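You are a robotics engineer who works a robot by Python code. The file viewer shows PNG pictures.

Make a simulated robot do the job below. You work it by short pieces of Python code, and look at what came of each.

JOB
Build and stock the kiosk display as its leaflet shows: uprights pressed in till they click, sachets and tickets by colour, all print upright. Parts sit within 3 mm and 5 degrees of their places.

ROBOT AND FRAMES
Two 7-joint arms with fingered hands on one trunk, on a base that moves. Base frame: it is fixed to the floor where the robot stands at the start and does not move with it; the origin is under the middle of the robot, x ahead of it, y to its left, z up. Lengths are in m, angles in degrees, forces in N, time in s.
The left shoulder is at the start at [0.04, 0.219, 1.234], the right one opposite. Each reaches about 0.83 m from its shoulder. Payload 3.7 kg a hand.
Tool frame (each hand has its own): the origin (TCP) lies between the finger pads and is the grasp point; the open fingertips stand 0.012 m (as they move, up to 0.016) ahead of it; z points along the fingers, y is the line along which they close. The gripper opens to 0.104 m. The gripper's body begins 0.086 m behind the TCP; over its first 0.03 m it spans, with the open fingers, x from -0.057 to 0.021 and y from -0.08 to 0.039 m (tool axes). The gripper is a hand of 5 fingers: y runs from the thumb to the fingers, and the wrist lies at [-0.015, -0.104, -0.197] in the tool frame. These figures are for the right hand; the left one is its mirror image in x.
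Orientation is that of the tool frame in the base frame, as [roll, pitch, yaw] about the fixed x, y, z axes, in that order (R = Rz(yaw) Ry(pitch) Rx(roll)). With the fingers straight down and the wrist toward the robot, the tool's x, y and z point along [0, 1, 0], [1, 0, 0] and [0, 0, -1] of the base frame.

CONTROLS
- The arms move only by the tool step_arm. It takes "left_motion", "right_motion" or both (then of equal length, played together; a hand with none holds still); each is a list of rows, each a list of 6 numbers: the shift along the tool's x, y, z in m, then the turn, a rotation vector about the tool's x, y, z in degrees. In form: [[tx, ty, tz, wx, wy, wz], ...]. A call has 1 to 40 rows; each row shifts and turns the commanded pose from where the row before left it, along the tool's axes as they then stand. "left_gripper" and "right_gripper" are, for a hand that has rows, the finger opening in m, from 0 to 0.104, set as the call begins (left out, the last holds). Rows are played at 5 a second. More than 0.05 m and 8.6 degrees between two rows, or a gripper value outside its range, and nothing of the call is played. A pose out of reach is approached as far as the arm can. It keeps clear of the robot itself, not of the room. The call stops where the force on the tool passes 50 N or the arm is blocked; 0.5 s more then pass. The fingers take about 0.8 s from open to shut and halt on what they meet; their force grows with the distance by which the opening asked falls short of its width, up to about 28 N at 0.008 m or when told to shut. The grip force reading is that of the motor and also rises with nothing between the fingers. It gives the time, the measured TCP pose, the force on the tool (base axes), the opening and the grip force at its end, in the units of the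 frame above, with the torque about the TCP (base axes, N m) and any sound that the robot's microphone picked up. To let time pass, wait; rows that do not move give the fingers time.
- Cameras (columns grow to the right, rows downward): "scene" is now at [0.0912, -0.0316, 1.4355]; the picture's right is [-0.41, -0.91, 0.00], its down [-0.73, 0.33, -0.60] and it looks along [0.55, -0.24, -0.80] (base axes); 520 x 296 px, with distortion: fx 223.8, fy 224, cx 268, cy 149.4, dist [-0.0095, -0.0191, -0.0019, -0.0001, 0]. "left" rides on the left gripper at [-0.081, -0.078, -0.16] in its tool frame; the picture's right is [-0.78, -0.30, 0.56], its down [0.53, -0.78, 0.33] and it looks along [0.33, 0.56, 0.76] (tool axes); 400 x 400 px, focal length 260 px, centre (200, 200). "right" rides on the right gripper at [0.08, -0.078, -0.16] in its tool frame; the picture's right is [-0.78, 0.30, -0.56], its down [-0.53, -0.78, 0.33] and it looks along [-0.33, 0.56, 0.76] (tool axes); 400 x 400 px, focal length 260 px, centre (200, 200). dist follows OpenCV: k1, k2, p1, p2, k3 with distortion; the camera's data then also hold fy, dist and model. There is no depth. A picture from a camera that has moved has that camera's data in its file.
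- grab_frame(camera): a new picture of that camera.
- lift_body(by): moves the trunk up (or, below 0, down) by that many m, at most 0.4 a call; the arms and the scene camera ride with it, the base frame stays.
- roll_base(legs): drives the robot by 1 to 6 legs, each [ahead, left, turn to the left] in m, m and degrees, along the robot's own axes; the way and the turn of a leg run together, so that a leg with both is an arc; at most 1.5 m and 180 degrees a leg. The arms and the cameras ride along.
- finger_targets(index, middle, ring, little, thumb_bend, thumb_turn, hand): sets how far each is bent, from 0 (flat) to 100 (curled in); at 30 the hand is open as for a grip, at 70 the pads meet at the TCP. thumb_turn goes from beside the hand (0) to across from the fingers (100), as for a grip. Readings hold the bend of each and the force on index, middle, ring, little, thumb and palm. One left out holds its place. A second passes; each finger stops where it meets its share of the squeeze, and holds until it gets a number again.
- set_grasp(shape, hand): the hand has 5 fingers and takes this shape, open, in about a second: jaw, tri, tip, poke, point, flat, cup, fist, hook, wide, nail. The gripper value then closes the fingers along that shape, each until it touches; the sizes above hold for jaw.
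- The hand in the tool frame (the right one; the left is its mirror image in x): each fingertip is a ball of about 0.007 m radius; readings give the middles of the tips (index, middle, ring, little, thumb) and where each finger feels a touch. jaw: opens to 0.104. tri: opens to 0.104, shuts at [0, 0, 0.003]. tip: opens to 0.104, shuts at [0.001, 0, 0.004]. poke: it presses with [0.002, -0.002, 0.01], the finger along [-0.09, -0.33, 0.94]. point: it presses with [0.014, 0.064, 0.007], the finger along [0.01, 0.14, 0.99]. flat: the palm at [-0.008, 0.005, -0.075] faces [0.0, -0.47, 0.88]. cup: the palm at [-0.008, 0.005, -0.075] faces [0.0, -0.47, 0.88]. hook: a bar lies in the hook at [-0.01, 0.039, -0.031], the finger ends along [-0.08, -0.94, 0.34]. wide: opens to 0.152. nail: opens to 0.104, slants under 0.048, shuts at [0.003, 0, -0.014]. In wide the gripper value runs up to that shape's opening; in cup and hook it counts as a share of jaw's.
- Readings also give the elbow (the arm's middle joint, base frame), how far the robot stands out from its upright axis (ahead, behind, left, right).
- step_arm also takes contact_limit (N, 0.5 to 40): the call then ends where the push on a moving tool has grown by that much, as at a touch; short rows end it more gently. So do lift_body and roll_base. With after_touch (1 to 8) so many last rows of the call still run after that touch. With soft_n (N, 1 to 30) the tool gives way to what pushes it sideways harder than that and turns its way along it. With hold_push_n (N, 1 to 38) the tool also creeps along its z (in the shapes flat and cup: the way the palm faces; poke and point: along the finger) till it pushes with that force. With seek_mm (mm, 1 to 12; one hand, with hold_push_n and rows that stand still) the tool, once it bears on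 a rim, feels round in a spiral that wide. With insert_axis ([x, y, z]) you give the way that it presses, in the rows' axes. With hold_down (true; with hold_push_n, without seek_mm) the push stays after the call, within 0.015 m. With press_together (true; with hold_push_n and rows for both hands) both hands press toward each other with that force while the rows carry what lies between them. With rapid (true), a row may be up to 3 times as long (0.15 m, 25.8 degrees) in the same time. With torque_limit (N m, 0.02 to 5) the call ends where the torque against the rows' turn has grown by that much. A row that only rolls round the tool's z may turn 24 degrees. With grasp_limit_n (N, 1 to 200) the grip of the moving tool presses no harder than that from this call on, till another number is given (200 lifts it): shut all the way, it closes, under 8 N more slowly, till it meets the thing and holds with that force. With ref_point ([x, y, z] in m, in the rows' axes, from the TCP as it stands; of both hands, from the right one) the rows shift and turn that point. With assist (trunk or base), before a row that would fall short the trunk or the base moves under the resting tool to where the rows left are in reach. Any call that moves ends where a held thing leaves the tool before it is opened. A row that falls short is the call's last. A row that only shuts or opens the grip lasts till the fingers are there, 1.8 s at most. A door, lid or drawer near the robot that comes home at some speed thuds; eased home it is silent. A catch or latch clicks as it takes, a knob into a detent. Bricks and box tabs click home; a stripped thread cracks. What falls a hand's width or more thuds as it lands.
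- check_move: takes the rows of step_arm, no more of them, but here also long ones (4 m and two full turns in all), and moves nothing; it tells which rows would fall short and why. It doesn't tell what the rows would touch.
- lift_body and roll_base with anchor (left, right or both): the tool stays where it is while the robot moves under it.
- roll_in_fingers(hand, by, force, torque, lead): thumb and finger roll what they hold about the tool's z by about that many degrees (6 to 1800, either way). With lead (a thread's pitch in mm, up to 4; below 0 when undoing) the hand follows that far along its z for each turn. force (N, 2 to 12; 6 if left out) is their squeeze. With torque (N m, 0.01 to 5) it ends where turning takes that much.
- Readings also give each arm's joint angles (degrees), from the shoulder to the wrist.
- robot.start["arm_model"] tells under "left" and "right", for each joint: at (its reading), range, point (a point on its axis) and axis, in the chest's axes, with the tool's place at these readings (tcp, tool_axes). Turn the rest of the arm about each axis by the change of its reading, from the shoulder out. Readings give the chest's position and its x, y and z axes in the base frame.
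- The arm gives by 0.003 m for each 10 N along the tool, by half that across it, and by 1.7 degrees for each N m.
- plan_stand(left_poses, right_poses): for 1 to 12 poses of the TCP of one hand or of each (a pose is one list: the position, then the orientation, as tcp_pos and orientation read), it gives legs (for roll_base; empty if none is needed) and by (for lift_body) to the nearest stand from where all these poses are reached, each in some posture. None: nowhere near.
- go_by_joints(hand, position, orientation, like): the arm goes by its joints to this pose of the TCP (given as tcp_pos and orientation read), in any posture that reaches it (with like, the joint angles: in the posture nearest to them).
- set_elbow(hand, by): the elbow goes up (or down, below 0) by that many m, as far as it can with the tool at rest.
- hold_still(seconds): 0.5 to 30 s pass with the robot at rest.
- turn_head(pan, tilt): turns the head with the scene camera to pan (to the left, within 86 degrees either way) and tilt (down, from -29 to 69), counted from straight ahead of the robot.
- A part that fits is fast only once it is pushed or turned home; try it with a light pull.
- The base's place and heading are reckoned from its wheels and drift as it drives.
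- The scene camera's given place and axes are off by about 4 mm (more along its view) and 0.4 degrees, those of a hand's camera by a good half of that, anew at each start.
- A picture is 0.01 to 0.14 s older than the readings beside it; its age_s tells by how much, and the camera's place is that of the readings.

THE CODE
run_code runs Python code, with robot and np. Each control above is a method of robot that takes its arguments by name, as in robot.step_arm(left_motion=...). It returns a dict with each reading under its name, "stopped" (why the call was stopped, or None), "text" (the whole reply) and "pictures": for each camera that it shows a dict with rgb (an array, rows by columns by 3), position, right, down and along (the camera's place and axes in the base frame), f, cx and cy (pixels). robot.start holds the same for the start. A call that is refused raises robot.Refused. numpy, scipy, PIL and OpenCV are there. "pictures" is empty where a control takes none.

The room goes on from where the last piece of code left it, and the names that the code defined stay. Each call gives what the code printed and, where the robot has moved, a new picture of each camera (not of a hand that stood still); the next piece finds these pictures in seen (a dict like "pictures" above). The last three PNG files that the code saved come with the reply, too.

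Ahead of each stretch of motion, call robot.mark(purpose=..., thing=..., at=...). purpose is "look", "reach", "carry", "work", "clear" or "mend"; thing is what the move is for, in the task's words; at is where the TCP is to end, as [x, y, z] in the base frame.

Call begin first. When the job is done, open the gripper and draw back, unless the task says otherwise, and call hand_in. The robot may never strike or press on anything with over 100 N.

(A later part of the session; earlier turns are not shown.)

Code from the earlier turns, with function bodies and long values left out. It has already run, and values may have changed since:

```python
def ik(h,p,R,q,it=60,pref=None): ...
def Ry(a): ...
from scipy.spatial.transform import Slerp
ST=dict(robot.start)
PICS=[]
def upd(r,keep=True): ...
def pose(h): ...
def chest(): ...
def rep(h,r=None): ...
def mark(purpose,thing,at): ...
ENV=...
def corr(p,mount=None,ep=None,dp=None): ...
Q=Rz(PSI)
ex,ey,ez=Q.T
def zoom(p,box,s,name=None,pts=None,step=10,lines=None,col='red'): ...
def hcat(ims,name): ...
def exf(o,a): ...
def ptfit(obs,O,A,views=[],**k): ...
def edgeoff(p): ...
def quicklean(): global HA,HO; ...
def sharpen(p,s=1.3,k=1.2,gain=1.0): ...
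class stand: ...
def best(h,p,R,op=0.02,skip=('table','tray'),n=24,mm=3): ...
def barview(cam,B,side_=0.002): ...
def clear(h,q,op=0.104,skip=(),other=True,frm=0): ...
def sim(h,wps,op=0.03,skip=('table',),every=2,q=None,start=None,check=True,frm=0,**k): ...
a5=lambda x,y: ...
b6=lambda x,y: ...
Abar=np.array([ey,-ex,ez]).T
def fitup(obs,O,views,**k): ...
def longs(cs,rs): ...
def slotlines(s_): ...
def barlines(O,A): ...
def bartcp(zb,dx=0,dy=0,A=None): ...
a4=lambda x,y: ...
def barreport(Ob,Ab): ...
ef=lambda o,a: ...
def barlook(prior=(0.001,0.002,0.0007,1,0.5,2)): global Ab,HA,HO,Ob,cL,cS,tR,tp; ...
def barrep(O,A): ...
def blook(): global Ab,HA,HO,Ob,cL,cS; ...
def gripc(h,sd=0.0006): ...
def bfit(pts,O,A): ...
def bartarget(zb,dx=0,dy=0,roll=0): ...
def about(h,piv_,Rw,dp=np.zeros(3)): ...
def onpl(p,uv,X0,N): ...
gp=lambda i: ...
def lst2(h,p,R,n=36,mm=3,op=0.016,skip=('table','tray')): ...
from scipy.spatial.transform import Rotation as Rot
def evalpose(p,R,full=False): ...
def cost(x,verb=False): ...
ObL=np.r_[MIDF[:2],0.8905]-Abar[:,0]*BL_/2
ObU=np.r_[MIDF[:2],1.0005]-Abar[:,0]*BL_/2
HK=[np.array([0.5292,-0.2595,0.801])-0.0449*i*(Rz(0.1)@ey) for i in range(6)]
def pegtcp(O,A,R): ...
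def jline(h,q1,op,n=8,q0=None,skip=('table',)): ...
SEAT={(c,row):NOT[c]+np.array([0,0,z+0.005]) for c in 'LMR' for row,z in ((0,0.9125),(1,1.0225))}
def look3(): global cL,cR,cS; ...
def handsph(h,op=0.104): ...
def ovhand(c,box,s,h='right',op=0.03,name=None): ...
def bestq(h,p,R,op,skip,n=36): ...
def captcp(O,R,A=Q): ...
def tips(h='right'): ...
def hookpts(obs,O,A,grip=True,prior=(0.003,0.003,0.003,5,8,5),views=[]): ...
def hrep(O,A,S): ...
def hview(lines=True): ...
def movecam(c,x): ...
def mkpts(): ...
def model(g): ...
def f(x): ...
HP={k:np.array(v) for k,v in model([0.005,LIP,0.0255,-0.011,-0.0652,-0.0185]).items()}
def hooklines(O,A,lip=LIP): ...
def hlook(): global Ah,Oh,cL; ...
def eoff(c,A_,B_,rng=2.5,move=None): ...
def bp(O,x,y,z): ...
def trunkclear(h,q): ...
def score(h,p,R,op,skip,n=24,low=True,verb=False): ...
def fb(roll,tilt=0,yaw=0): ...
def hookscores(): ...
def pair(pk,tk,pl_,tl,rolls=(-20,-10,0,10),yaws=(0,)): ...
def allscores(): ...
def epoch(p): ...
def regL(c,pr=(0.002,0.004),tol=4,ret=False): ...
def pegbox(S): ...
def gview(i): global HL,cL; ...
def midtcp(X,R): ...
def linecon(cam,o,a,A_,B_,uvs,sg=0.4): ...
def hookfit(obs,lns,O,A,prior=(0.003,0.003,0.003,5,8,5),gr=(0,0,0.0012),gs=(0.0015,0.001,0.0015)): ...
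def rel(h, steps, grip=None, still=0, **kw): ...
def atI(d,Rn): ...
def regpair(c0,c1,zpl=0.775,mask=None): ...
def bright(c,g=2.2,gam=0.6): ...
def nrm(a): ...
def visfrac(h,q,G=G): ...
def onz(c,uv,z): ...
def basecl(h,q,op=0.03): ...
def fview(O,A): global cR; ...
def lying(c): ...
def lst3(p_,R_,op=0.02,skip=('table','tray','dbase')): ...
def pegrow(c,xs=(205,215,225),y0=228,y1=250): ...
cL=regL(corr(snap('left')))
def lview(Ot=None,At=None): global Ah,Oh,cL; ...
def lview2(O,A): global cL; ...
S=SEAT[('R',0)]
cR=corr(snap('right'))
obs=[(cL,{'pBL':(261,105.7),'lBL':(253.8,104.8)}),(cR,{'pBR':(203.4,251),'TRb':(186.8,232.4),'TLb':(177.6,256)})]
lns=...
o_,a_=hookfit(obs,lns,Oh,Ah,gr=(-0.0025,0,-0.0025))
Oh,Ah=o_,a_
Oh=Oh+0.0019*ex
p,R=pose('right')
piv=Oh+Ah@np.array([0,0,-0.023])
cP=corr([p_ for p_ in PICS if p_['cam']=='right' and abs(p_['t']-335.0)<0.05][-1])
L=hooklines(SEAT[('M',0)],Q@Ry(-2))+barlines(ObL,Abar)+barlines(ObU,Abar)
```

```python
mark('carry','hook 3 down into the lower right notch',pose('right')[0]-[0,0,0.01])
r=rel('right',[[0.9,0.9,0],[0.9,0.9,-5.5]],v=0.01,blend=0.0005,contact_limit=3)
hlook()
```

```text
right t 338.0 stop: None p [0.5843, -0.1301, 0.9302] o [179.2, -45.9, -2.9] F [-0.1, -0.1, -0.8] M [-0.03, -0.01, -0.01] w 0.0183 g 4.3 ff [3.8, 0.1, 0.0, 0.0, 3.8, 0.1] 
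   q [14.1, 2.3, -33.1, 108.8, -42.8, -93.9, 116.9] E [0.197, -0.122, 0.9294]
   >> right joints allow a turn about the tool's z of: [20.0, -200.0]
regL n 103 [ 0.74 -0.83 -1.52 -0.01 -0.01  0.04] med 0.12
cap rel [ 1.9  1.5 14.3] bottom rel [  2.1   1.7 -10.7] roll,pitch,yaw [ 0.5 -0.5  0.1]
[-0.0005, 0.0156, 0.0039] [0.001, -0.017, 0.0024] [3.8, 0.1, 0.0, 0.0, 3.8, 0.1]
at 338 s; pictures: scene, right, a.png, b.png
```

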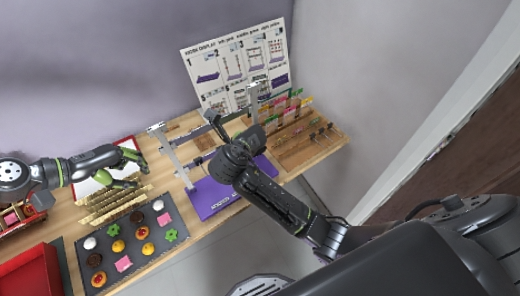

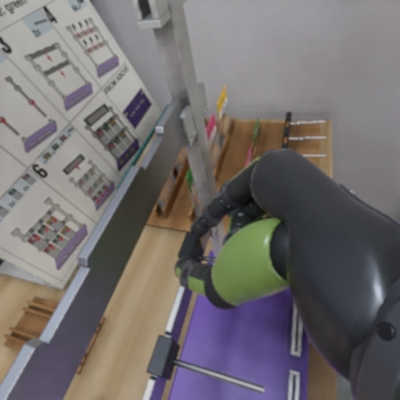

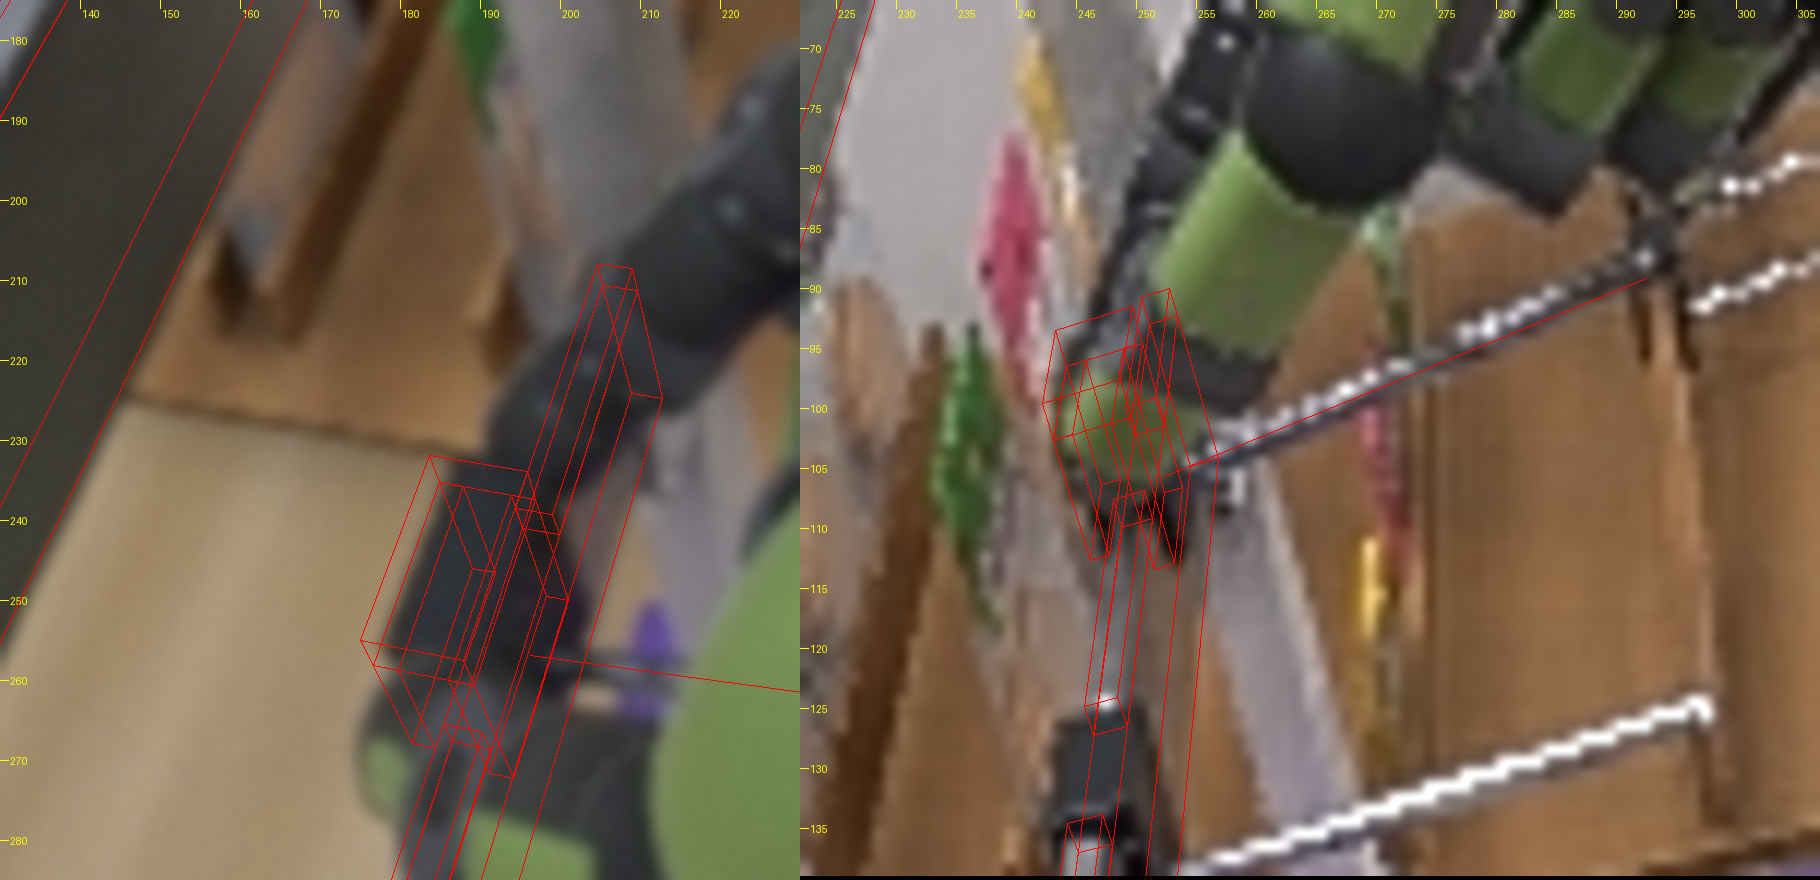

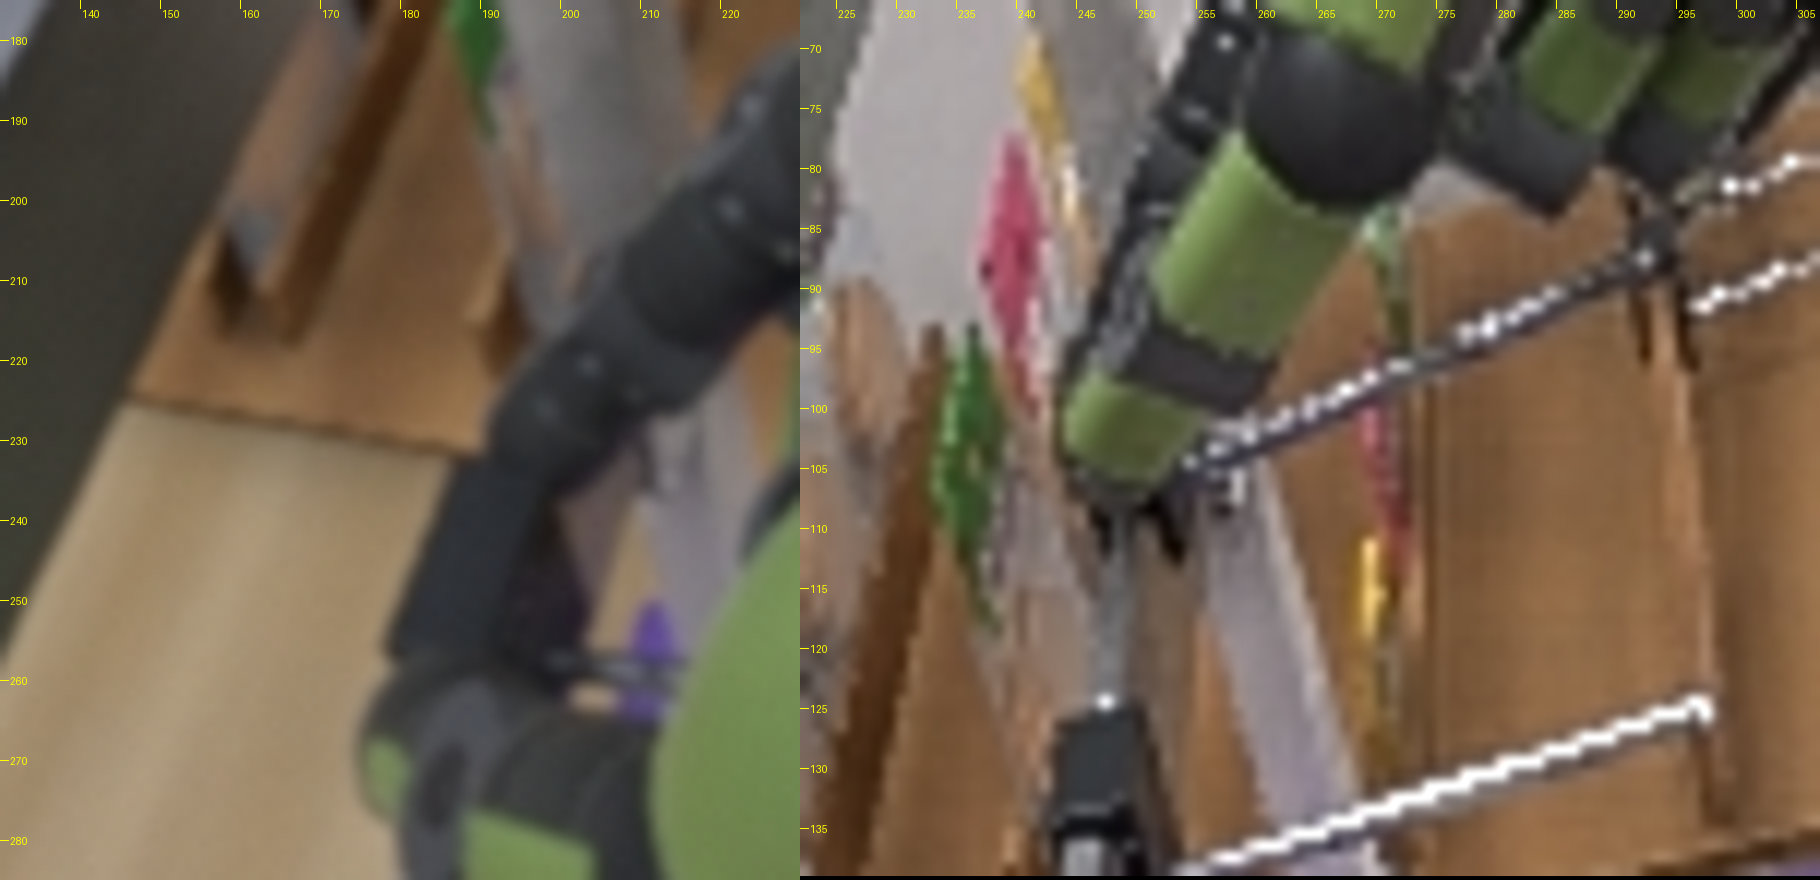

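```python
r=rel('right',[[-0.3,-0.3,-7]],v=0.012,contact_limit=2.8); print(ST['right_touch'])
hlook()
```

```text
right t 339.5 stop: stopped in row 5 (right hand): the force on the tool changed by as much as was asked; the commanded pose now lies on the row's line, as far along as the tool got p [0.5836, -0.1303, 0.9273] o [179.2, -46.0, -2.9] F [-0.9, 0.8, 1.0] M [0.06, -0.04, -0.02] w 0.0163 g 5.5 ff [4.9, 0.1, 0.1, 0.1, 6.3, 0.1] 
   q [13.7, 2.3, -32.9, 108.7, -42.9, -93.4, 117.1] E [0.1937, -0.1211, 0.9327]
   >> right joints allow a turn about the tool's z of: [20.0, -200.0]
   >> stopped in row 5 (right hand): the force on the tool changed by as much as was asked; the commanded pose now lies on the row's line, as far along as the tool got
[[0.0015, 0.0105, 0.0041], None, None, None, [-0.001, -0.0134, 0.0056]]
regL n 103 [ 0.58 -0.7  -1.44  0.01 -0.05  0.04] med 0.14
cap rel [ 1.2  1.3 11.4] bottom rel [  1.5   1.5 -13.6] roll,pitch,yaw [ 0.5 -0.6  0.1]
[-0.0001, 0.0149, 0.004] [0.001, -0.017, 0.0024] [4.9, 0.1, 0.1, 0.1, 6.3, 0.1]
at 341 s; pictures: scene, a.png, b.png
```

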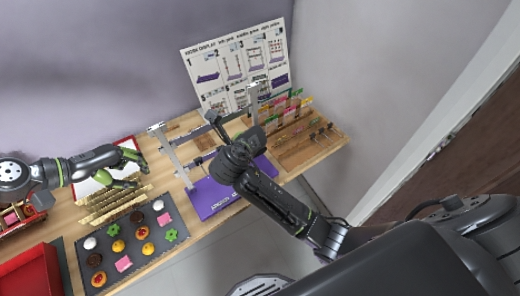

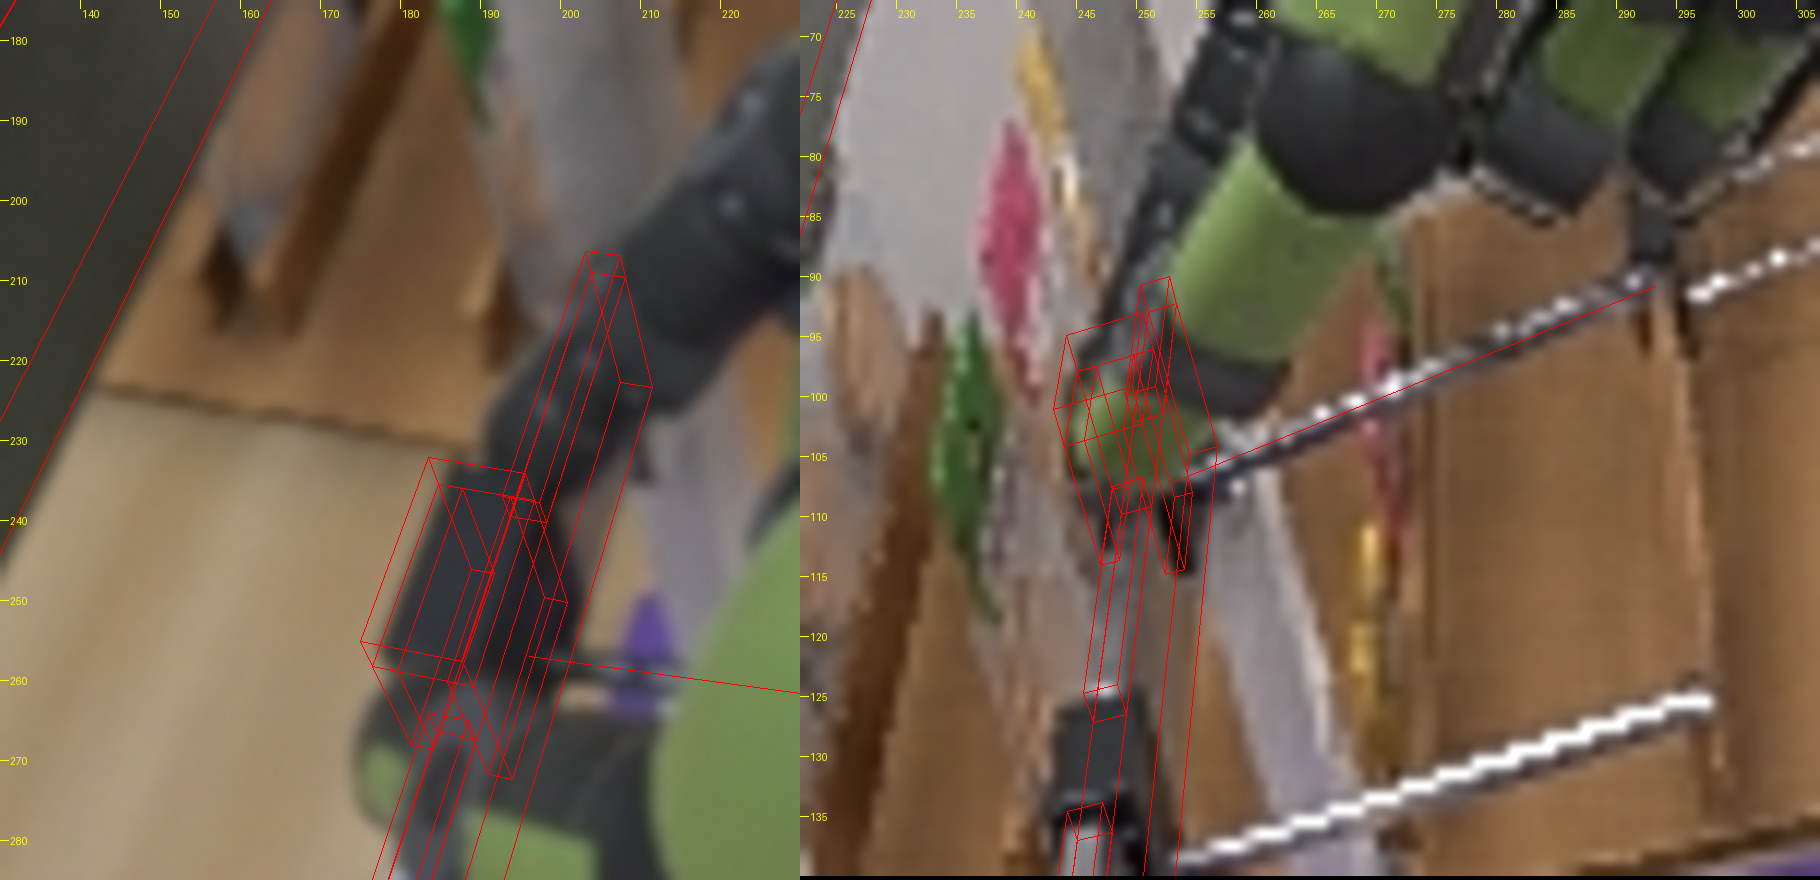

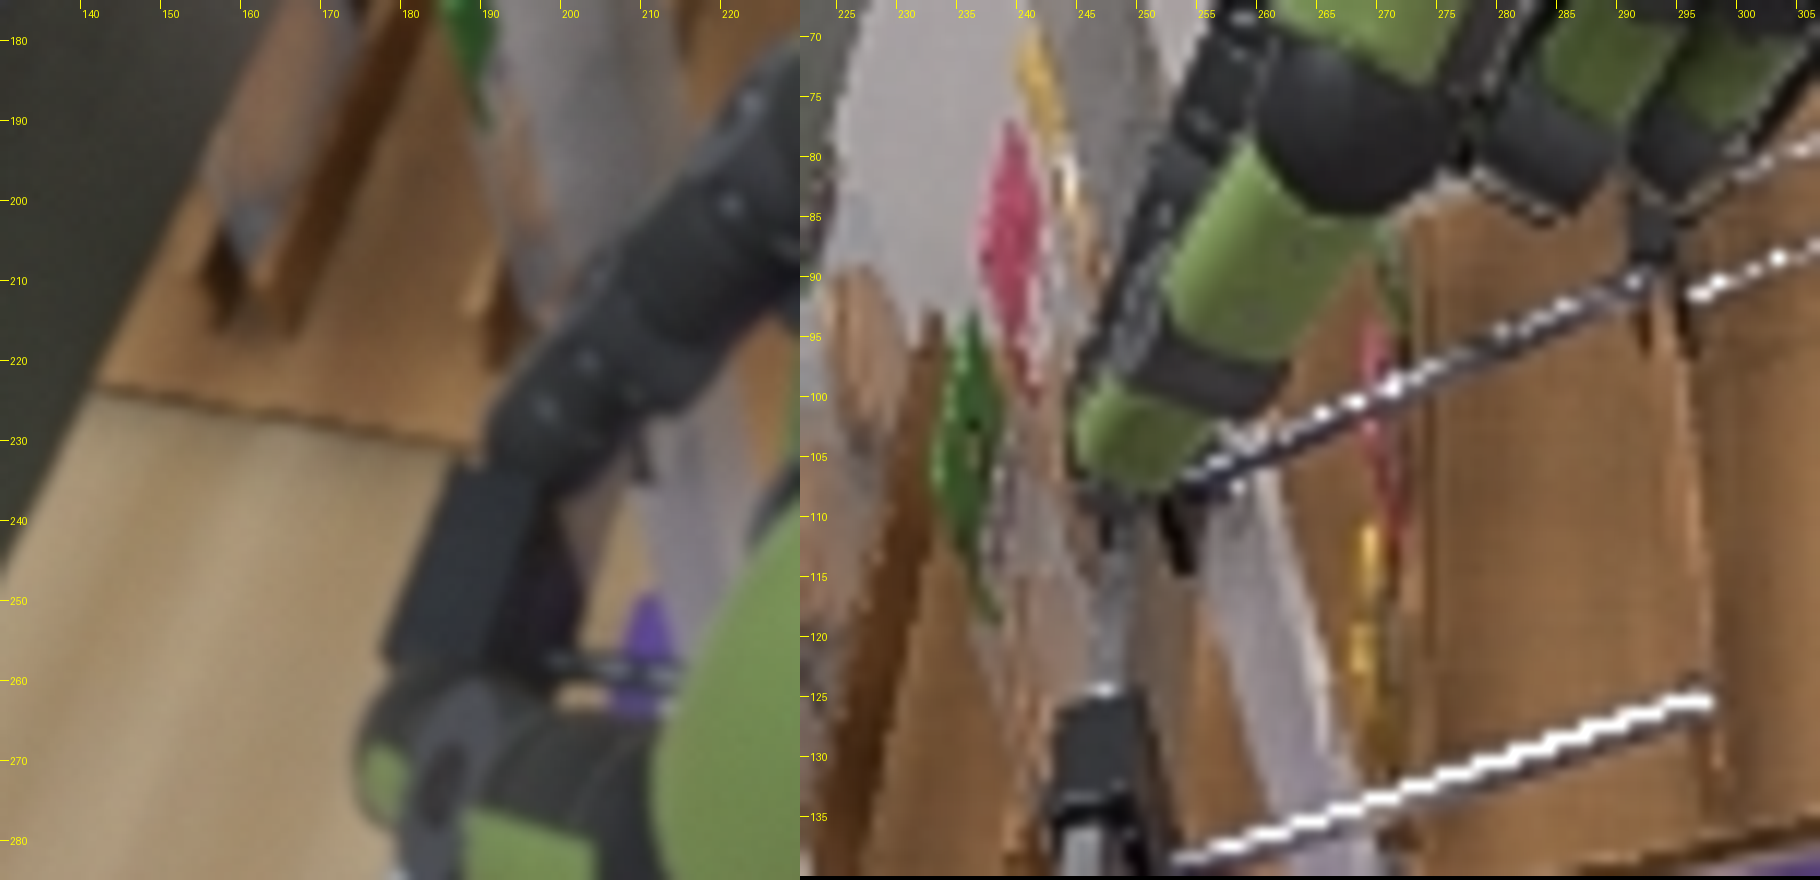

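```python
p,R=pose('right')
mark('clear','hook 3',p+[0,0,0.003])
up=R.T@np.array([0,0,1.])
rw=[list(map(float,np.r_[up*d,0,0,0])) for d in (0.0006,0.0003,0.0003,0.001,0.001)]
r=upd(robot.step_arm(right_motion=rw,right_gripper=0.026)); rep('right',r)
look3(); cL=regL(cL); Oh=S.copy(); Ah=Q@Ry(-2)
hcat(hview(),'a.png'); hcat(hview(False),'b.png')
```

```text
right t 344.0 stop: None p [0.5836, -0.1316, 0.9316] o [179.1, -46.0, -2.9] F [-0.7, -0.5, 0.3] M [-0.04, 0.01, 0.01] w 0.0267 g 0.1 ff [0.0, 0.1, 0.0, 0.1, 0.0, 0.0] 
   q [14.0, 2.2, -32.8, 109.2, -42.9, -93.9, 116.5] E [0.1911, -0.1216, 0.9316]
   >> right joints allow a turn about the tool's z of: [20.0, -200.0]
regL n 103 [ 0.76 -0.82 -1.53 -0.   -0.02  0.06] med 0.15
at 344 s; pictures: scene, right, a.png, b.png
```

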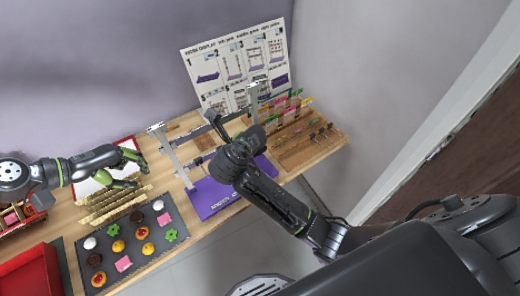

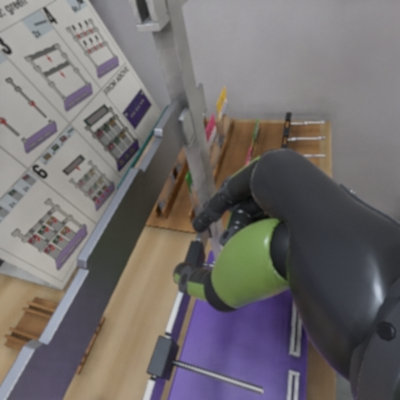

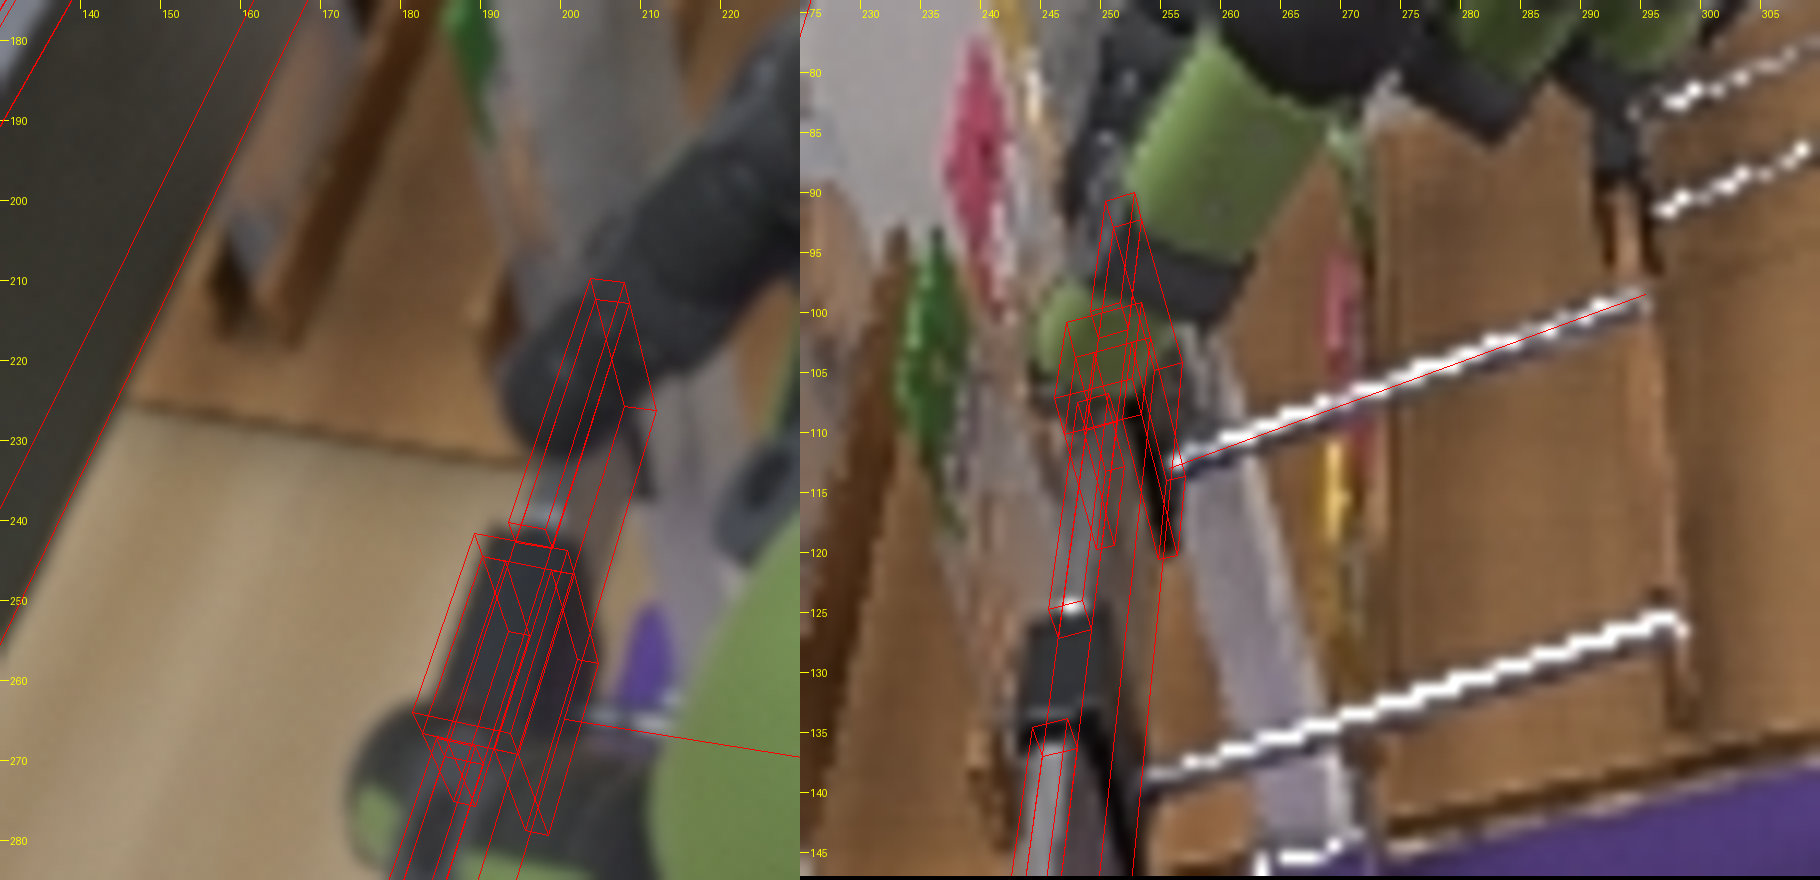

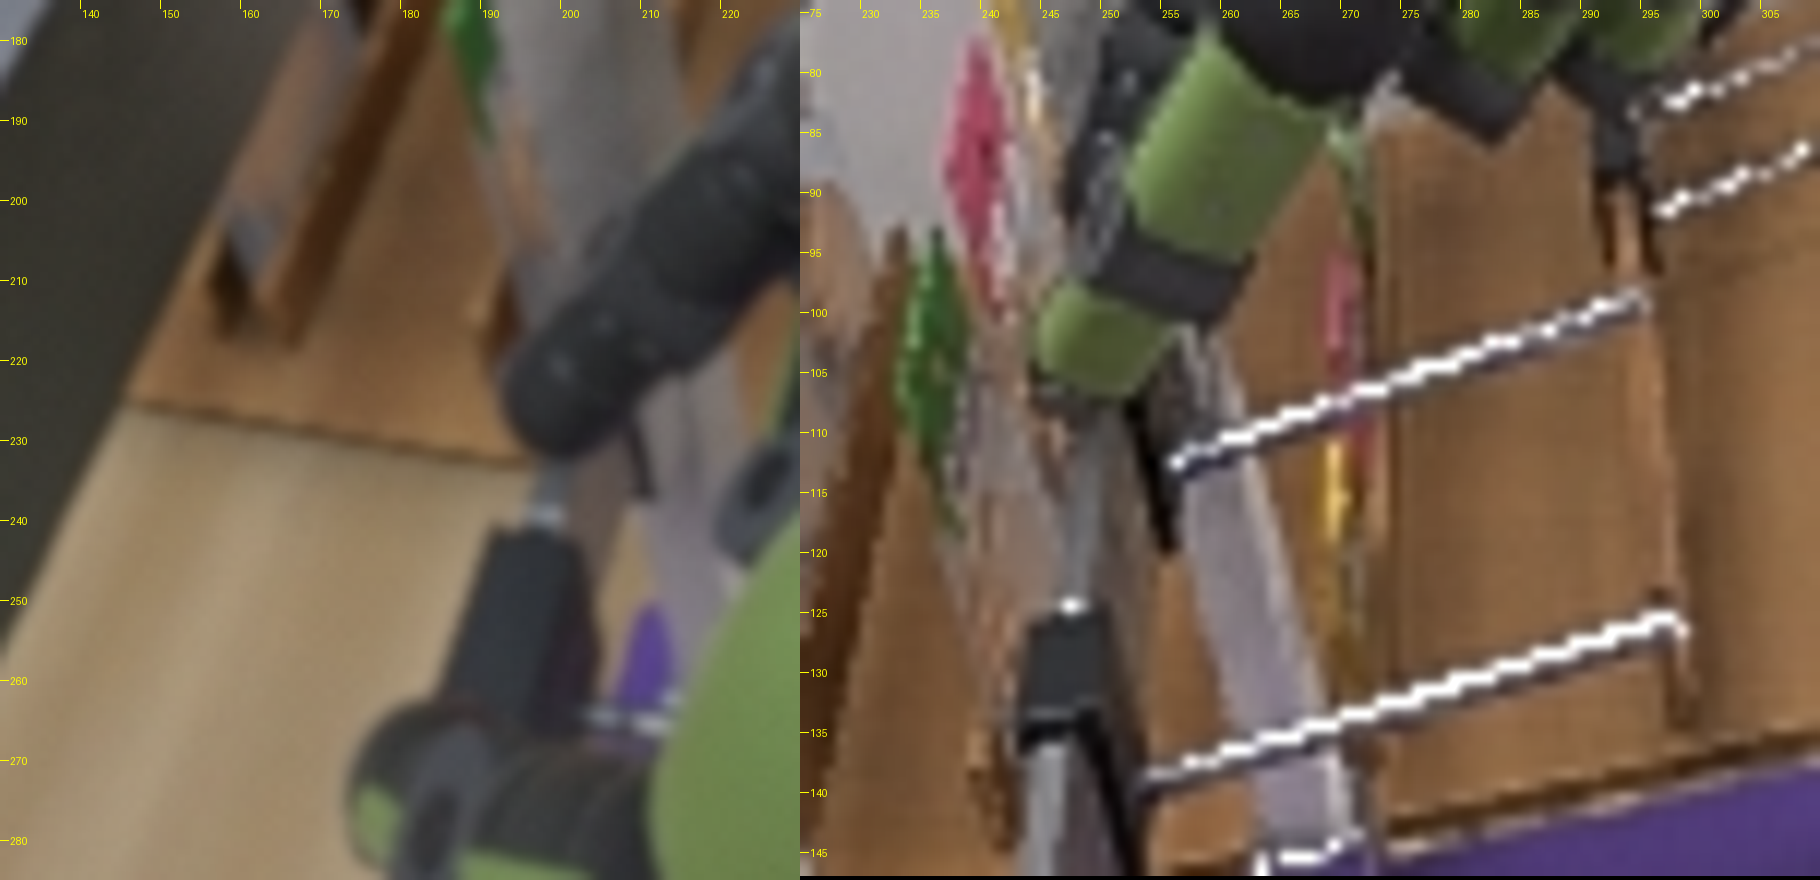

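```python
ENV['pegR0']=pegbox(SEAT[('R',0)])
def hookgrip(i,roll,z=-0.004):
    R_=fb(roll); return midtcp(HK[i]+Q@np.array([0,0,z]),R_),R_
for i,c_,rl in ((3,'L',0),(3,'L',-5),(4,'M',0),(4,'M',-10),(5,'R',-20)):
    p_,R_=hookgrip(i,rl); print('pick',i,rl); lst3(p_,R_,op=0.022,skip=('table','hook3','hook4','hook5'))
    p_=midtcp(SEAT[(c_,1)]+[0,0,-0.004],R_); print('place',c_); lst3(p_,R_,op=0.022,skip=('barU',))
```

```text
3 -39] 38 [ 0.2  -0.22  0.96] (0.022, 'tickets:0') 0.154
    [  20   16   24   77 -152   73  141] 12 [ 0.2  -0.22  0.96] (0.021, 'tickets:0') 0.154
    [ 25   8  35  77  19 -77 -48] 31 [ 0.23 -0.18  0.96] (0.021, 'tickets:0') 0.13
    [  25    8   35   77 -161   77  132] 3 [ 0.23 -0.18  0.96] (0.021, 'tickets:0') 0.13
    [ 31   1  47  77  10 -79 -58] 24 [ 0.27 -0.16  0.97] (0.021, 'tickets:0') 0.12
    [ 38  -4  59  77   0 -80 -68] 18 [ 0.3  -0.14  0.99] (0.021, 'tickets:0') 0.125
    [ 46  -8  72  77 -10 -79 -77] 15 [ 0.33 -0.13  1.02] (0.021, 'tickets:0') 0.139
    [ 55 -10  85  77 -19 -77 -87] 13 [ 0.36 -0.12  1.05] (0.021, 'tickets:0') 0.16
place L
    [ 80  23 -81 106  48 -85  70] 30 [ 0.37 -0.26  1.19] (0.023, 'upL:15') 0.218
    [  80   23  -81  106 -132   85 -110] 30 [ 0.37 -0.26  1.19] (0.022, 'upL:15') 0.218
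    [ 69  19 -67 106  40 -93  62] 21 [ 0.36 -0.25  1.13] (0.022, 'upL:15') 0.213
    [  69   19  -67  106 -140   93 -118] 21 [ 0.36 -0.25  1.13] (0.022, 'upL:15') 0.213
    [  58   14  -54  106   30 -101   51] 14 [ 0.35 -0.21  1.08] (0.022, 'upL:15') 0.201
    [  58   14  -54  106 -150  101 -129] 13 [ 0.35 -0.21  1.08] (0.022, 'upL:15') 0.201
    [  49    6  -43  106   19 -106   40] 9 [ 0.34 -0.17  1.04] (0.022, 'upL:15') 0.176
    [  42   -3  -33  106    7 -108   27] 6 [ 0.33 -0.12  1.01] (0.022, 'upL:15') 0.131
    [  37  -13  -25  106   -6 -108   14] 6 [ 0.31 -0.06  1.  ] (0.022, 'upL:15') 0.085
pick 3 -5
    [ 14  32   2  80  38 -61 -21] 54 [ 0.15 -0.28  0.98] (0.014, 'post:27') 0.212
    [  14   32    2   80 -142   61  159] 13 [ 0.15 -0.28  0.98] (0.014, 'post:27') 0.212
    [ 16  22  13  80  31 -66 -30] 45 [ 0.17 -0.24  0.96] (0.022, 'tickets:0') 0.174
    [  16   22   13   80 -149   66  150] 14 [ 0.17 -0.24  0.96] (0.022, 'tickets:0') 0.174
    [ 19  14  24  80  23 -71 -40] 36 [ 0.2  -0.2   0.95] (0.022, 'tickets:0') 0.14
    [  19   14   24   80 -157   71  140] 7 [ 0.2  -0.2   0.95] (0.021, 'tickets:0') 0.14
    [ 24   5  35  80  15 -74 -50] 28 [ 0.23 -0.17  0.95] (0.021, 'tickets:0') 0.116
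    [ 30  -2  47  80   6 -76 -60] 21 [ 0.27 -0.14  0.97] (0.021, 'tickets:0') 0.106
    [ 37  -7  59  80  -2 -76 -70] 15 [ 0.3  -0.12  0.99] (0.021, 'tickets:0') 0.112
    [ 46 -11  72  80 -11 -75 -80] 11 [ 0.34 -0.11  1.02] (0.021, 'tickets:0') 0.129
    [ 55 -13  86  80 -19 -73 -90] 10 [ 0.37 -0.11  1.06] (0.021, 'tickets:0') 0.152
    [ 55 -13  86  80 161  73  90] 3 [ 0.37 -0.11  1.06] (0.021, 'tickets:0') 0.152
place L
    [ 80  19 -80 104  46 -90  68] 24 [ 0.38 -0.25  1.18] (0.017, 'upL:15') 0.215
    [  80   19  -80  104 -134   90 -112] 24 [ 0.38 -0.25  1.18] (0.017, 'upL:15') 0.215
    [ 68  16 -67 104  36 -98  59] 16 [ 0.37 -0.23  1.13] (0.017, 'upL:15') 0.21
    [  68   16  -67  104 -144   98 -121] 16 [ 0.37 -0.23  1.13] (0.017, 'upL:15') 0.21
    [  58   11  -55  104   26 -105   48] 10 [ 0.36 -0.2   1.08] (0.017, 'upL:15') 0.195
    [  58   11  -55  104 -154  105 -132] 9 [ 0.36 -0.2   1.08] (0.017, 'upL:15') 0.195
    [  49    3  -44  104   13 -109   36] 6 [ 0.35 -0.16  1.04] (0.016, 'upL:15') 0.169
    [  42   -6  -34  104    0 -110   23] 4 [ 0.33 -0.1   1.01] (0.016, 'upL:15') 0.123
    [  36  -16  -26  104  -13 -109   10] 6 [ 0.31 -0.05  1.  ] (0.016, 'upL:15') 0.078
pick 4 0
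    [ 24  22  24  67  34 -70 -43] 45 [ 0.2  -0.25  0.98] (0.011, 'post:27') 0.188
    [  24   22   24   67 -146   70  137] 17 [ 0.2  -0.25  0.98] (0.011, 'post:27') 0.188
    [ 28  15  35  67  24 -74 -51] 38 [ 0.23 -0.22  0.97] (0.023, 'tickets:0') 0.168
    [  28   15   35   67 -156   74  129] 7 [ 0.23 -0.22  0.97] (0.023, 'tickets:0') 0.168
    [ 33   9  47  67  13 -77 -59] 32 [ 0.27 -0.2   0.98] (0.023, 'tickets:0') 0.158
    [ 40   4  58  67   3 -78 -68] 27 [ 0.3  -0.18  1.  ] (0.022, 'tickets:0') 0.159
    [ 47   1  71  67  -7 -78 -77] 23 [ 0.33 -0.17  1.02] (0.022, 'tickets:0') 0.168
    [ 55  -1  84  67 -18 -76 -85] 22 [ 0.35 -0.17  1.05] (0.022, 'tickets:0') 0.183
place M
    [ 83  35 -83 109  52 -78  66] 34 [ 0.33 -0.32  1.2 ] (0.041, 'post:32') 0.237
    [  83   35  -83  109 -128   78 -114] 34 [ 0.33 -0.32  1.2 ] (0.041, 'post:32') 0.237
    [ 69  32 -67 109  45 -87  57] 27 [ 0.33 -0.3   1.14] (0.052, 'upR:10') 0.233
    [  69   32  -67  109 -135   87 -123] 27 [ 0.33 -0.3   1.14] (0.052, 'upR:10') 0.233
    [ 58  26 -52 109  37 -95  48] 19 [ 0.32 -0.27  1.09] (0.052, 'upR:10') 0.225
    [  58   26  -52  109 -143   95 -132] 19 [ 0.32 -0.27  1.09] (0.052, 'upR:10') 0.225
    [  49   17  -39  109   27 -102   37] 12 [ 0.32 -0.23  1.04] (0.052, 'upR:10') 0.205
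    [  49   17  -39  109 -153  102 -143] 11 [ 0.32 -0.23  1.04] (0.052, 'upR:10') 0.205
    [  42    8  -28  109   16 -107   25] 8 [ 0.31 -0.18  1.01] (0.053, 'upR:10') 0.165
    [  38   -3  -19  109    4 -109   12] 6 [ 0.31 -0.12  1.  ] (0.053, 'upR:10') 0.118
    [  35  -15  -10  109   -9 -108   -2] 6 [ 0.31 -0.06  0.99] (0.053, 'upR:10') 0.077
pick 4 -10
    [ 18  26  13  75  31 -62 -34] 48 [ 0.17 -0.26  0.97] (0.013, 'post:27') 0.191
    [  18   26   13   75 -149   62  146] 14 [ 0.17 -0.26  0.97] (0.013, 'post:27') 0.191
    [ 21  17  24  75  23 -67 -44] 40 [ 0.2  -0.22  0.96] (0.023, 'tickets:1') 0.161
    [  21   17   24   75 -157   67  136] 7 [ 0.2  -0.22  0.96] (0.023, 'tickets:1') 0.161
    [ 25  10  35  75  15 -70 -53] 32 [ 0.23 -0.19  0.96] (0.023, 'tickets:1') 0.139
    [ 31   3  47  75   7 -72 -63] 25 [ 0.27 -0.17  0.97] (0.023, 'tickets:1') 0.129
    [ 38  -2  59  75  -2 -72 -73] 20 [ 0.3  -0.15  0.99] (0.023, 'tickets:0') 0.132
    [ 46  -6  72  75 -10 -71 -83] 17 [ 0.33 -0.14  1.02] (0.022, 'tickets:0') 0.145
    [ 55  -8  85  75 -19 -69 -93] 15 [ 0.36 -0.13  1.05] (0.022, 'tickets:0') 0.165
place M
    [ 82  29 -82 108  47 -89  63] 26 [ 0.35 -0.29  1.2 ] (0.061, 'upR:10') 0.227
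    [  82   29  -82  108 -133   89 -117] 26 [ 0.35 -0.29  1.2 ] (0.061, 'upR:10') 0.227
    [ 69  26 -67 108  38 -97  53] 17 [ 0.35 -0.28  1.14] (0.061, 'upR:10') 0.222
    [  69   26  -67  108 -142   97 -127] 17 [ 0.35 -0.28  1.14] (0.061, 'upR:10') 0.222
    [  58   20  -53  108   28 -104   43] 11 [ 0.34 -0.25  1.08] (0.061, 'upR:10') 0.213
    [  58   20  -53  108 -152  104 -137] 11 [ 0.34 -0.25  1.08] (0.061, 'upR:10') 0.213
    [  49   12  -41  108   16 -109   31] 6 [ 0.33 -0.2   1.04] (0.061, 'upR:10') 0.19
    [  42    2  -31  108    4 -111   17] 4 [ 0.32 -0.15  1.01] (0.061, 'upR:10') 0.148
    [  37   -8  -22  108   -9 -110    4] 4 [ 0.31 -0.09  1.  ] (0.062, 'upR:10') 0.101
    [  33  -19  -13  108  -22 -107   -9] 3 [ 0.3  -0.03  1.  ] (0.062, 'upR:10') 0.062
pick 5 -20
    [ 19  27  13  72  25 -56 -38] 49 [ 0.18 -0.26  0.97] (0.008, 'post:27') 0.198
    [  19   27   13   72 -155   56  142] 8 [ 0.18 -0.26  0.97] (0.008, 'post:27') 0.198
    [ 22  19  24  72  18 -59 -48] 41 [ 0.2  -0.23  0.96] (0.022, 'tickets:1') 0.169
    [ 26  11  35  72  11 -61 -58] 34 [ 0.23 -0.2   0.96] (0.022, 'tickets:1') 0.147
    [ 32   5  47  72   4 -63 -68] 27 [ 0.26 -0.18  0.97] (0.022, 'tickets:1') 0.137
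    [ 38   0  59  72  -3 -63 -78] 22 [ 0.3  -0.16  0.99] (0.022, 'tickets:1') 0.139
    [ 46  -4  72  72 -10 -62 -89] 19 [ 0.33 -0.15  1.02] (0.022, 'tickets:1') 0.151
    [ 54  -5  85  72 -17 -60 -99] 17 [ 0.36 -0.14  1.05] (0.022, 'tickets:1') 0.169
place R
    [  82   35  -84  109 -137   91 -126] 24 [ 0.33 -0.32  1.2 ] (0.001, 'upR:9') 0.238
    [  69   32  -67  109 -146   99 -136] 16 [ 0.32 -0.3   1.14] (0.001, 'upR:9') 0.233
    [  57   26  -52  109   24 -105   33] 10 [ 0.32 -0.27  1.09] (0.001, 'upR:9') 0.225
    [  57   26  -52  109 -156  105 -147] 8 [ 0.32 -0.27  1.09] (0.001, 'upR:9') 0.225
    [  48   18  -39  109   12 -109   21] 6 [ 0.32 -0.23  1.04] (0.001, 'upR:9') 0.204
    [  41    8  -28  109    0 -110    7] 4 [ 0.31 -0.18  1.01] (0.001, 'upR:9') 0.164
    [  37   -3  -19  109  -13 -109   -6] 6 [ 0.31 -0.12  0.99] (0.001, 'upR:9') 0.116
    [  34  -14  -10  109  -25 -105  -18] 8 [ 0.3  -0.06  0.99] (0.001, 'upR:9') 0.074
    [ 34 -14 -10 109 155 105 162] 8 [ 0.3  -0.06  0.99] (0.001, 'upR:9') 0.074
at 344 s; pictures: none, as the robot has not moved
```

```python
p,R=pose('right'); pg,Rg=hookgrip(3,-3)
sl=Slerp([0,1],Rot.from_matrix([R,Rg]))
W=[(p+Q@np.array([-0.003,0,0.008]),R),(p+Q@np.array([-0.055,-0.005,0.014]),R),(np.array([0.51,-0.27,0.90]),sl(0.6).as_matrix()),(pg+[0,0.01,0.05],Rg),(pg+[0,0,0.015],Rg)]
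q,_=sim('right',W,op=0.026,skip=('table','hook3','barL'),v=0.14,every=3)
q1,(p1,R1)=sim('right',W[:2],op=0.026,skip=('table','hook3','barL'),v=0.14,every=30)
C,Rc=chest(); q2,e=ik('right',Rc.T@(pg+[0,0,0.045]-C),Rc.T@Rg,[19,14,24,80,23,-71,-40]); print(q2.round())
jline('right',q2,0.026,n=12,q0=q1,skip=('table','hook3'))
```

```text
22 rows: every row is in reach
   [ 0.584 -0.132  0.932] [ 14   2 -33 109 -43 -94 116] e0.000 E [ 0.19 -0.12  0.93] (0.004, 'upR:0')
   [ 0.543 -0.134  0.944] [  9   5 -33 119 -44 -97 114] e0.000 E [ 0.17 -0.13  0.92] (0.028, 'upR:0')
   [ 0.524 -0.17   0.934] [  6  17 -29 126 -30 -92 103] e0.000 E [ 0.13 -0.19  0.93] (0.02, 'pegR0:12')
   [ 0.518 -0.213  0.919] [  5  32 -24 126 -11 -81  90] e0.000 E [ 0.11 -0.26  0.96] (0.048, 'upR:0')
   [ 0.512 -0.255  0.905] [  5  46 -21 122   7 -69  77] e0.000 E [ 0.09 -0.32  1.01] (0.022, 'post:32')
   [ 0.515 -0.305  0.885] [ 11  58 -25 111  26 -55  57] e0.000 E [ 0.09 -0.36  1.06] (-0.019, 'post:32')
   [ 0.522 -0.359  0.862] [ 23  62 -35  96  47 -46  25] e0.000 E [ 0.12 -0.38  1.09] (-0.035, 'post:32')
   [ 0.525 -0.393  0.821] [ 27  59 -40  82  58 -42   4] e0.000 E [ 0.14 -0.37  1.09] (-0.032, 'post:26')
   [ 0.525 -0.394  0.816] [ 27  58 -40  81  58 -41   3] e0.000 E [ 0.14 -0.37  1.08] (-0.032, 'post:26')
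5 rows: every row is in reach
   [ 0.584 -0.132  0.932] [ 14   2 -33 109 -43 -94 116] e0.000 E [ 0.19 -0.12  0.93] (0.004, 'upR:0')
   [ 0.528 -0.134  0.946] [  7   6 -34 122 -45 -98 114] e0.000 E [ 0.15 -0.13  0.92] (0.031, 'pegR0:12')
[ 21.  15.  25.  85.  24. -79. -37.]
   [ 0.528 -0.134  0.946] [  7.   6. -34. 122. -45. -98. 114.] (0.031, 'pegR0:12')
   [ 0.535 -0.157  0.921] [  9.   6. -29. 118. -38. -97. 100.] (0.003, 'pegR0:12')
   [ 0.539 -0.18   0.899] [ 10.   7. -23. 115. -32. -95.  86.] (0.014, 'pegR0:13')
   [ 0.539 -0.204  0.881] [ 11.   8. -18. 112. -26. -93.  73.] (0.028, 'upR:0')
   [ 0.537 -0.228  0.866] [ 12.   9. -13. 108. -20. -91.  59.] (0.021, 'barU:22')
   [ 0.534 -0.252  0.855] [ 14.  10.  -7. 105. -13. -90.  45.] (0.019, 'upR:22')
   [ 0.531 -0.276  0.847] [ 15.  11.  -2. 102.  -7. -88.  32.] (0.02, 'upR:22')
   [ 0.528 -0.299  0.842] [ 16.  12.   3.  98.  -1. -86.  18.] (0.031, 'upR:22')
   [ 0.525 -0.323  0.839] [ 18.  12.   9.  95.   5. -85.   4.] (0.038, 'tickets:0')
   [ 0.524 -0.346  0.839] [ 19.  13.  14.  92.  12. -83. -10.] (0.039, 'tickets:0')
   [ 0.524 -0.37   0.841] [ 20.  14.  19.  88.  18. -81. -23.] (0.04, 'tickets:0')
   [ 0.525 -0.394  0.846] [ 21.  15.  25.  85.  24. -79. -37.] (0.044, 'tickets:0')
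at 344 s; pictures: scene
```

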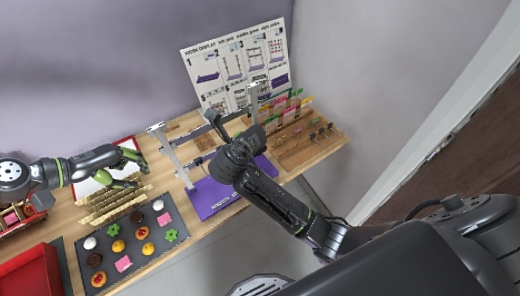

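```python
W=[(p+Q@np.array([-0.003,0,0.008]),R),(p+Q@np.array([-0.06,-0.003,0.016]),R),(np.array([0.475,-0.15,0.955]),sl(0.1).as_matrix())]
q1,(p1,R1)=sim('right',W,op=0.026,skip=('table','hook3','barL'),v=0.14,every=2)
pa=pg+[0,0,0.05]
q2,e=ik('right',Rc.T@(pa-C),Rc.T@Rg,[19,14,24,80,23,-71,-40]); print(q2.round())
jline('right',q2,0.026,n=12,q0=q1,skip=('table','hook3'))
print(trunkclear('right',(q1+q2)/2))
```

```text
7 rows: every row is in reach
   [ 0.584 -0.132  0.932] [ 14   2 -33 109 -43 -94 116] e0.000 E [ 0.19 -0.12  0.93] (0.004, 'upR:0')
   [ 0.569 -0.132  0.941] [ 13   3 -33 113 -43 -96 115] e0.000 E [ 0.19 -0.12  0.93] (0.007, 'upR:0')
   [ 0.518 -0.135  0.949] [  6   7 -34 124 -44 -99 112] e0.000 E [ 0.15 -0.13  0.92] (0.033, 'pegR0:12')
   [ 0.48  -0.148  0.954] [  1  14 -33 134 -40 -99 106] e0.000 E [ 0.11 -0.16  0.92] (0.053, 'pegR0:12')
   [ 0.475 -0.15   0.955] [  1  15 -33 135 -39 -99 105] e0.000 E [ 0.11 -0.17  0.93] (0.057, 'pegR0:12')
[ 22.  15.  25.  86.  24. -80. -37.]
   [ 0.475 -0.15   0.955] [  1.  15. -33. 135. -39. -99. 105.] (0.057, 'pegR0:12')
   [ 0.487 -0.171  0.934] [  3.  15. -28. 131. -33. -97.  92.] (0.04, 'pegR0:12')
   [ 0.496 -0.195  0.915] [  5.  15. -23. 126. -28. -96.  79.] (0.045, 'pegR0:12')
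   [ 0.503 -0.219  0.899] [  6.  15. -17. 122. -22. -94.  66.] (0.062, 'pegR0:13')
   [ 0.507 -0.244  0.886] [  8.  15. -12. 117. -16. -92.  53.] (0.063, 'barU:22')
   [ 0.509 -0.269  0.875] [ 10.  15.  -7. 113. -10. -91.  41.] (0.051, 'upR:22')
   [ 0.51  -0.292  0.867] [ 12.  15.  -2. 108.  -5. -89.  28.] (0.05, 'upR:22')
   [ 0.512 -0.315  0.861] [ 14.  15.   4. 104.   1. -87.  15.] (0.055, 'upR:22')
   [ 0.514 -0.336  0.856] [ 16.  15.   9.  99.   7. -85.   2.] (0.059, 'tickets:0')
   [ 0.516 -0.357  0.853] [ 18.  15.  14.  95.  13. -84. -11.] (0.054, 'tickets:0')
   [ 0.52  -0.376  0.851] [ 20.  15.  19.  90.  18. -82. -24.] (0.051, 'tickets:0')
   [ 0.525 -0.394  0.851] [ 22.  15.  25.  86.  24. -80. -37.] (0.045, 'post:27')
0.12609528478224552
at 344 s; pictures: scene
```

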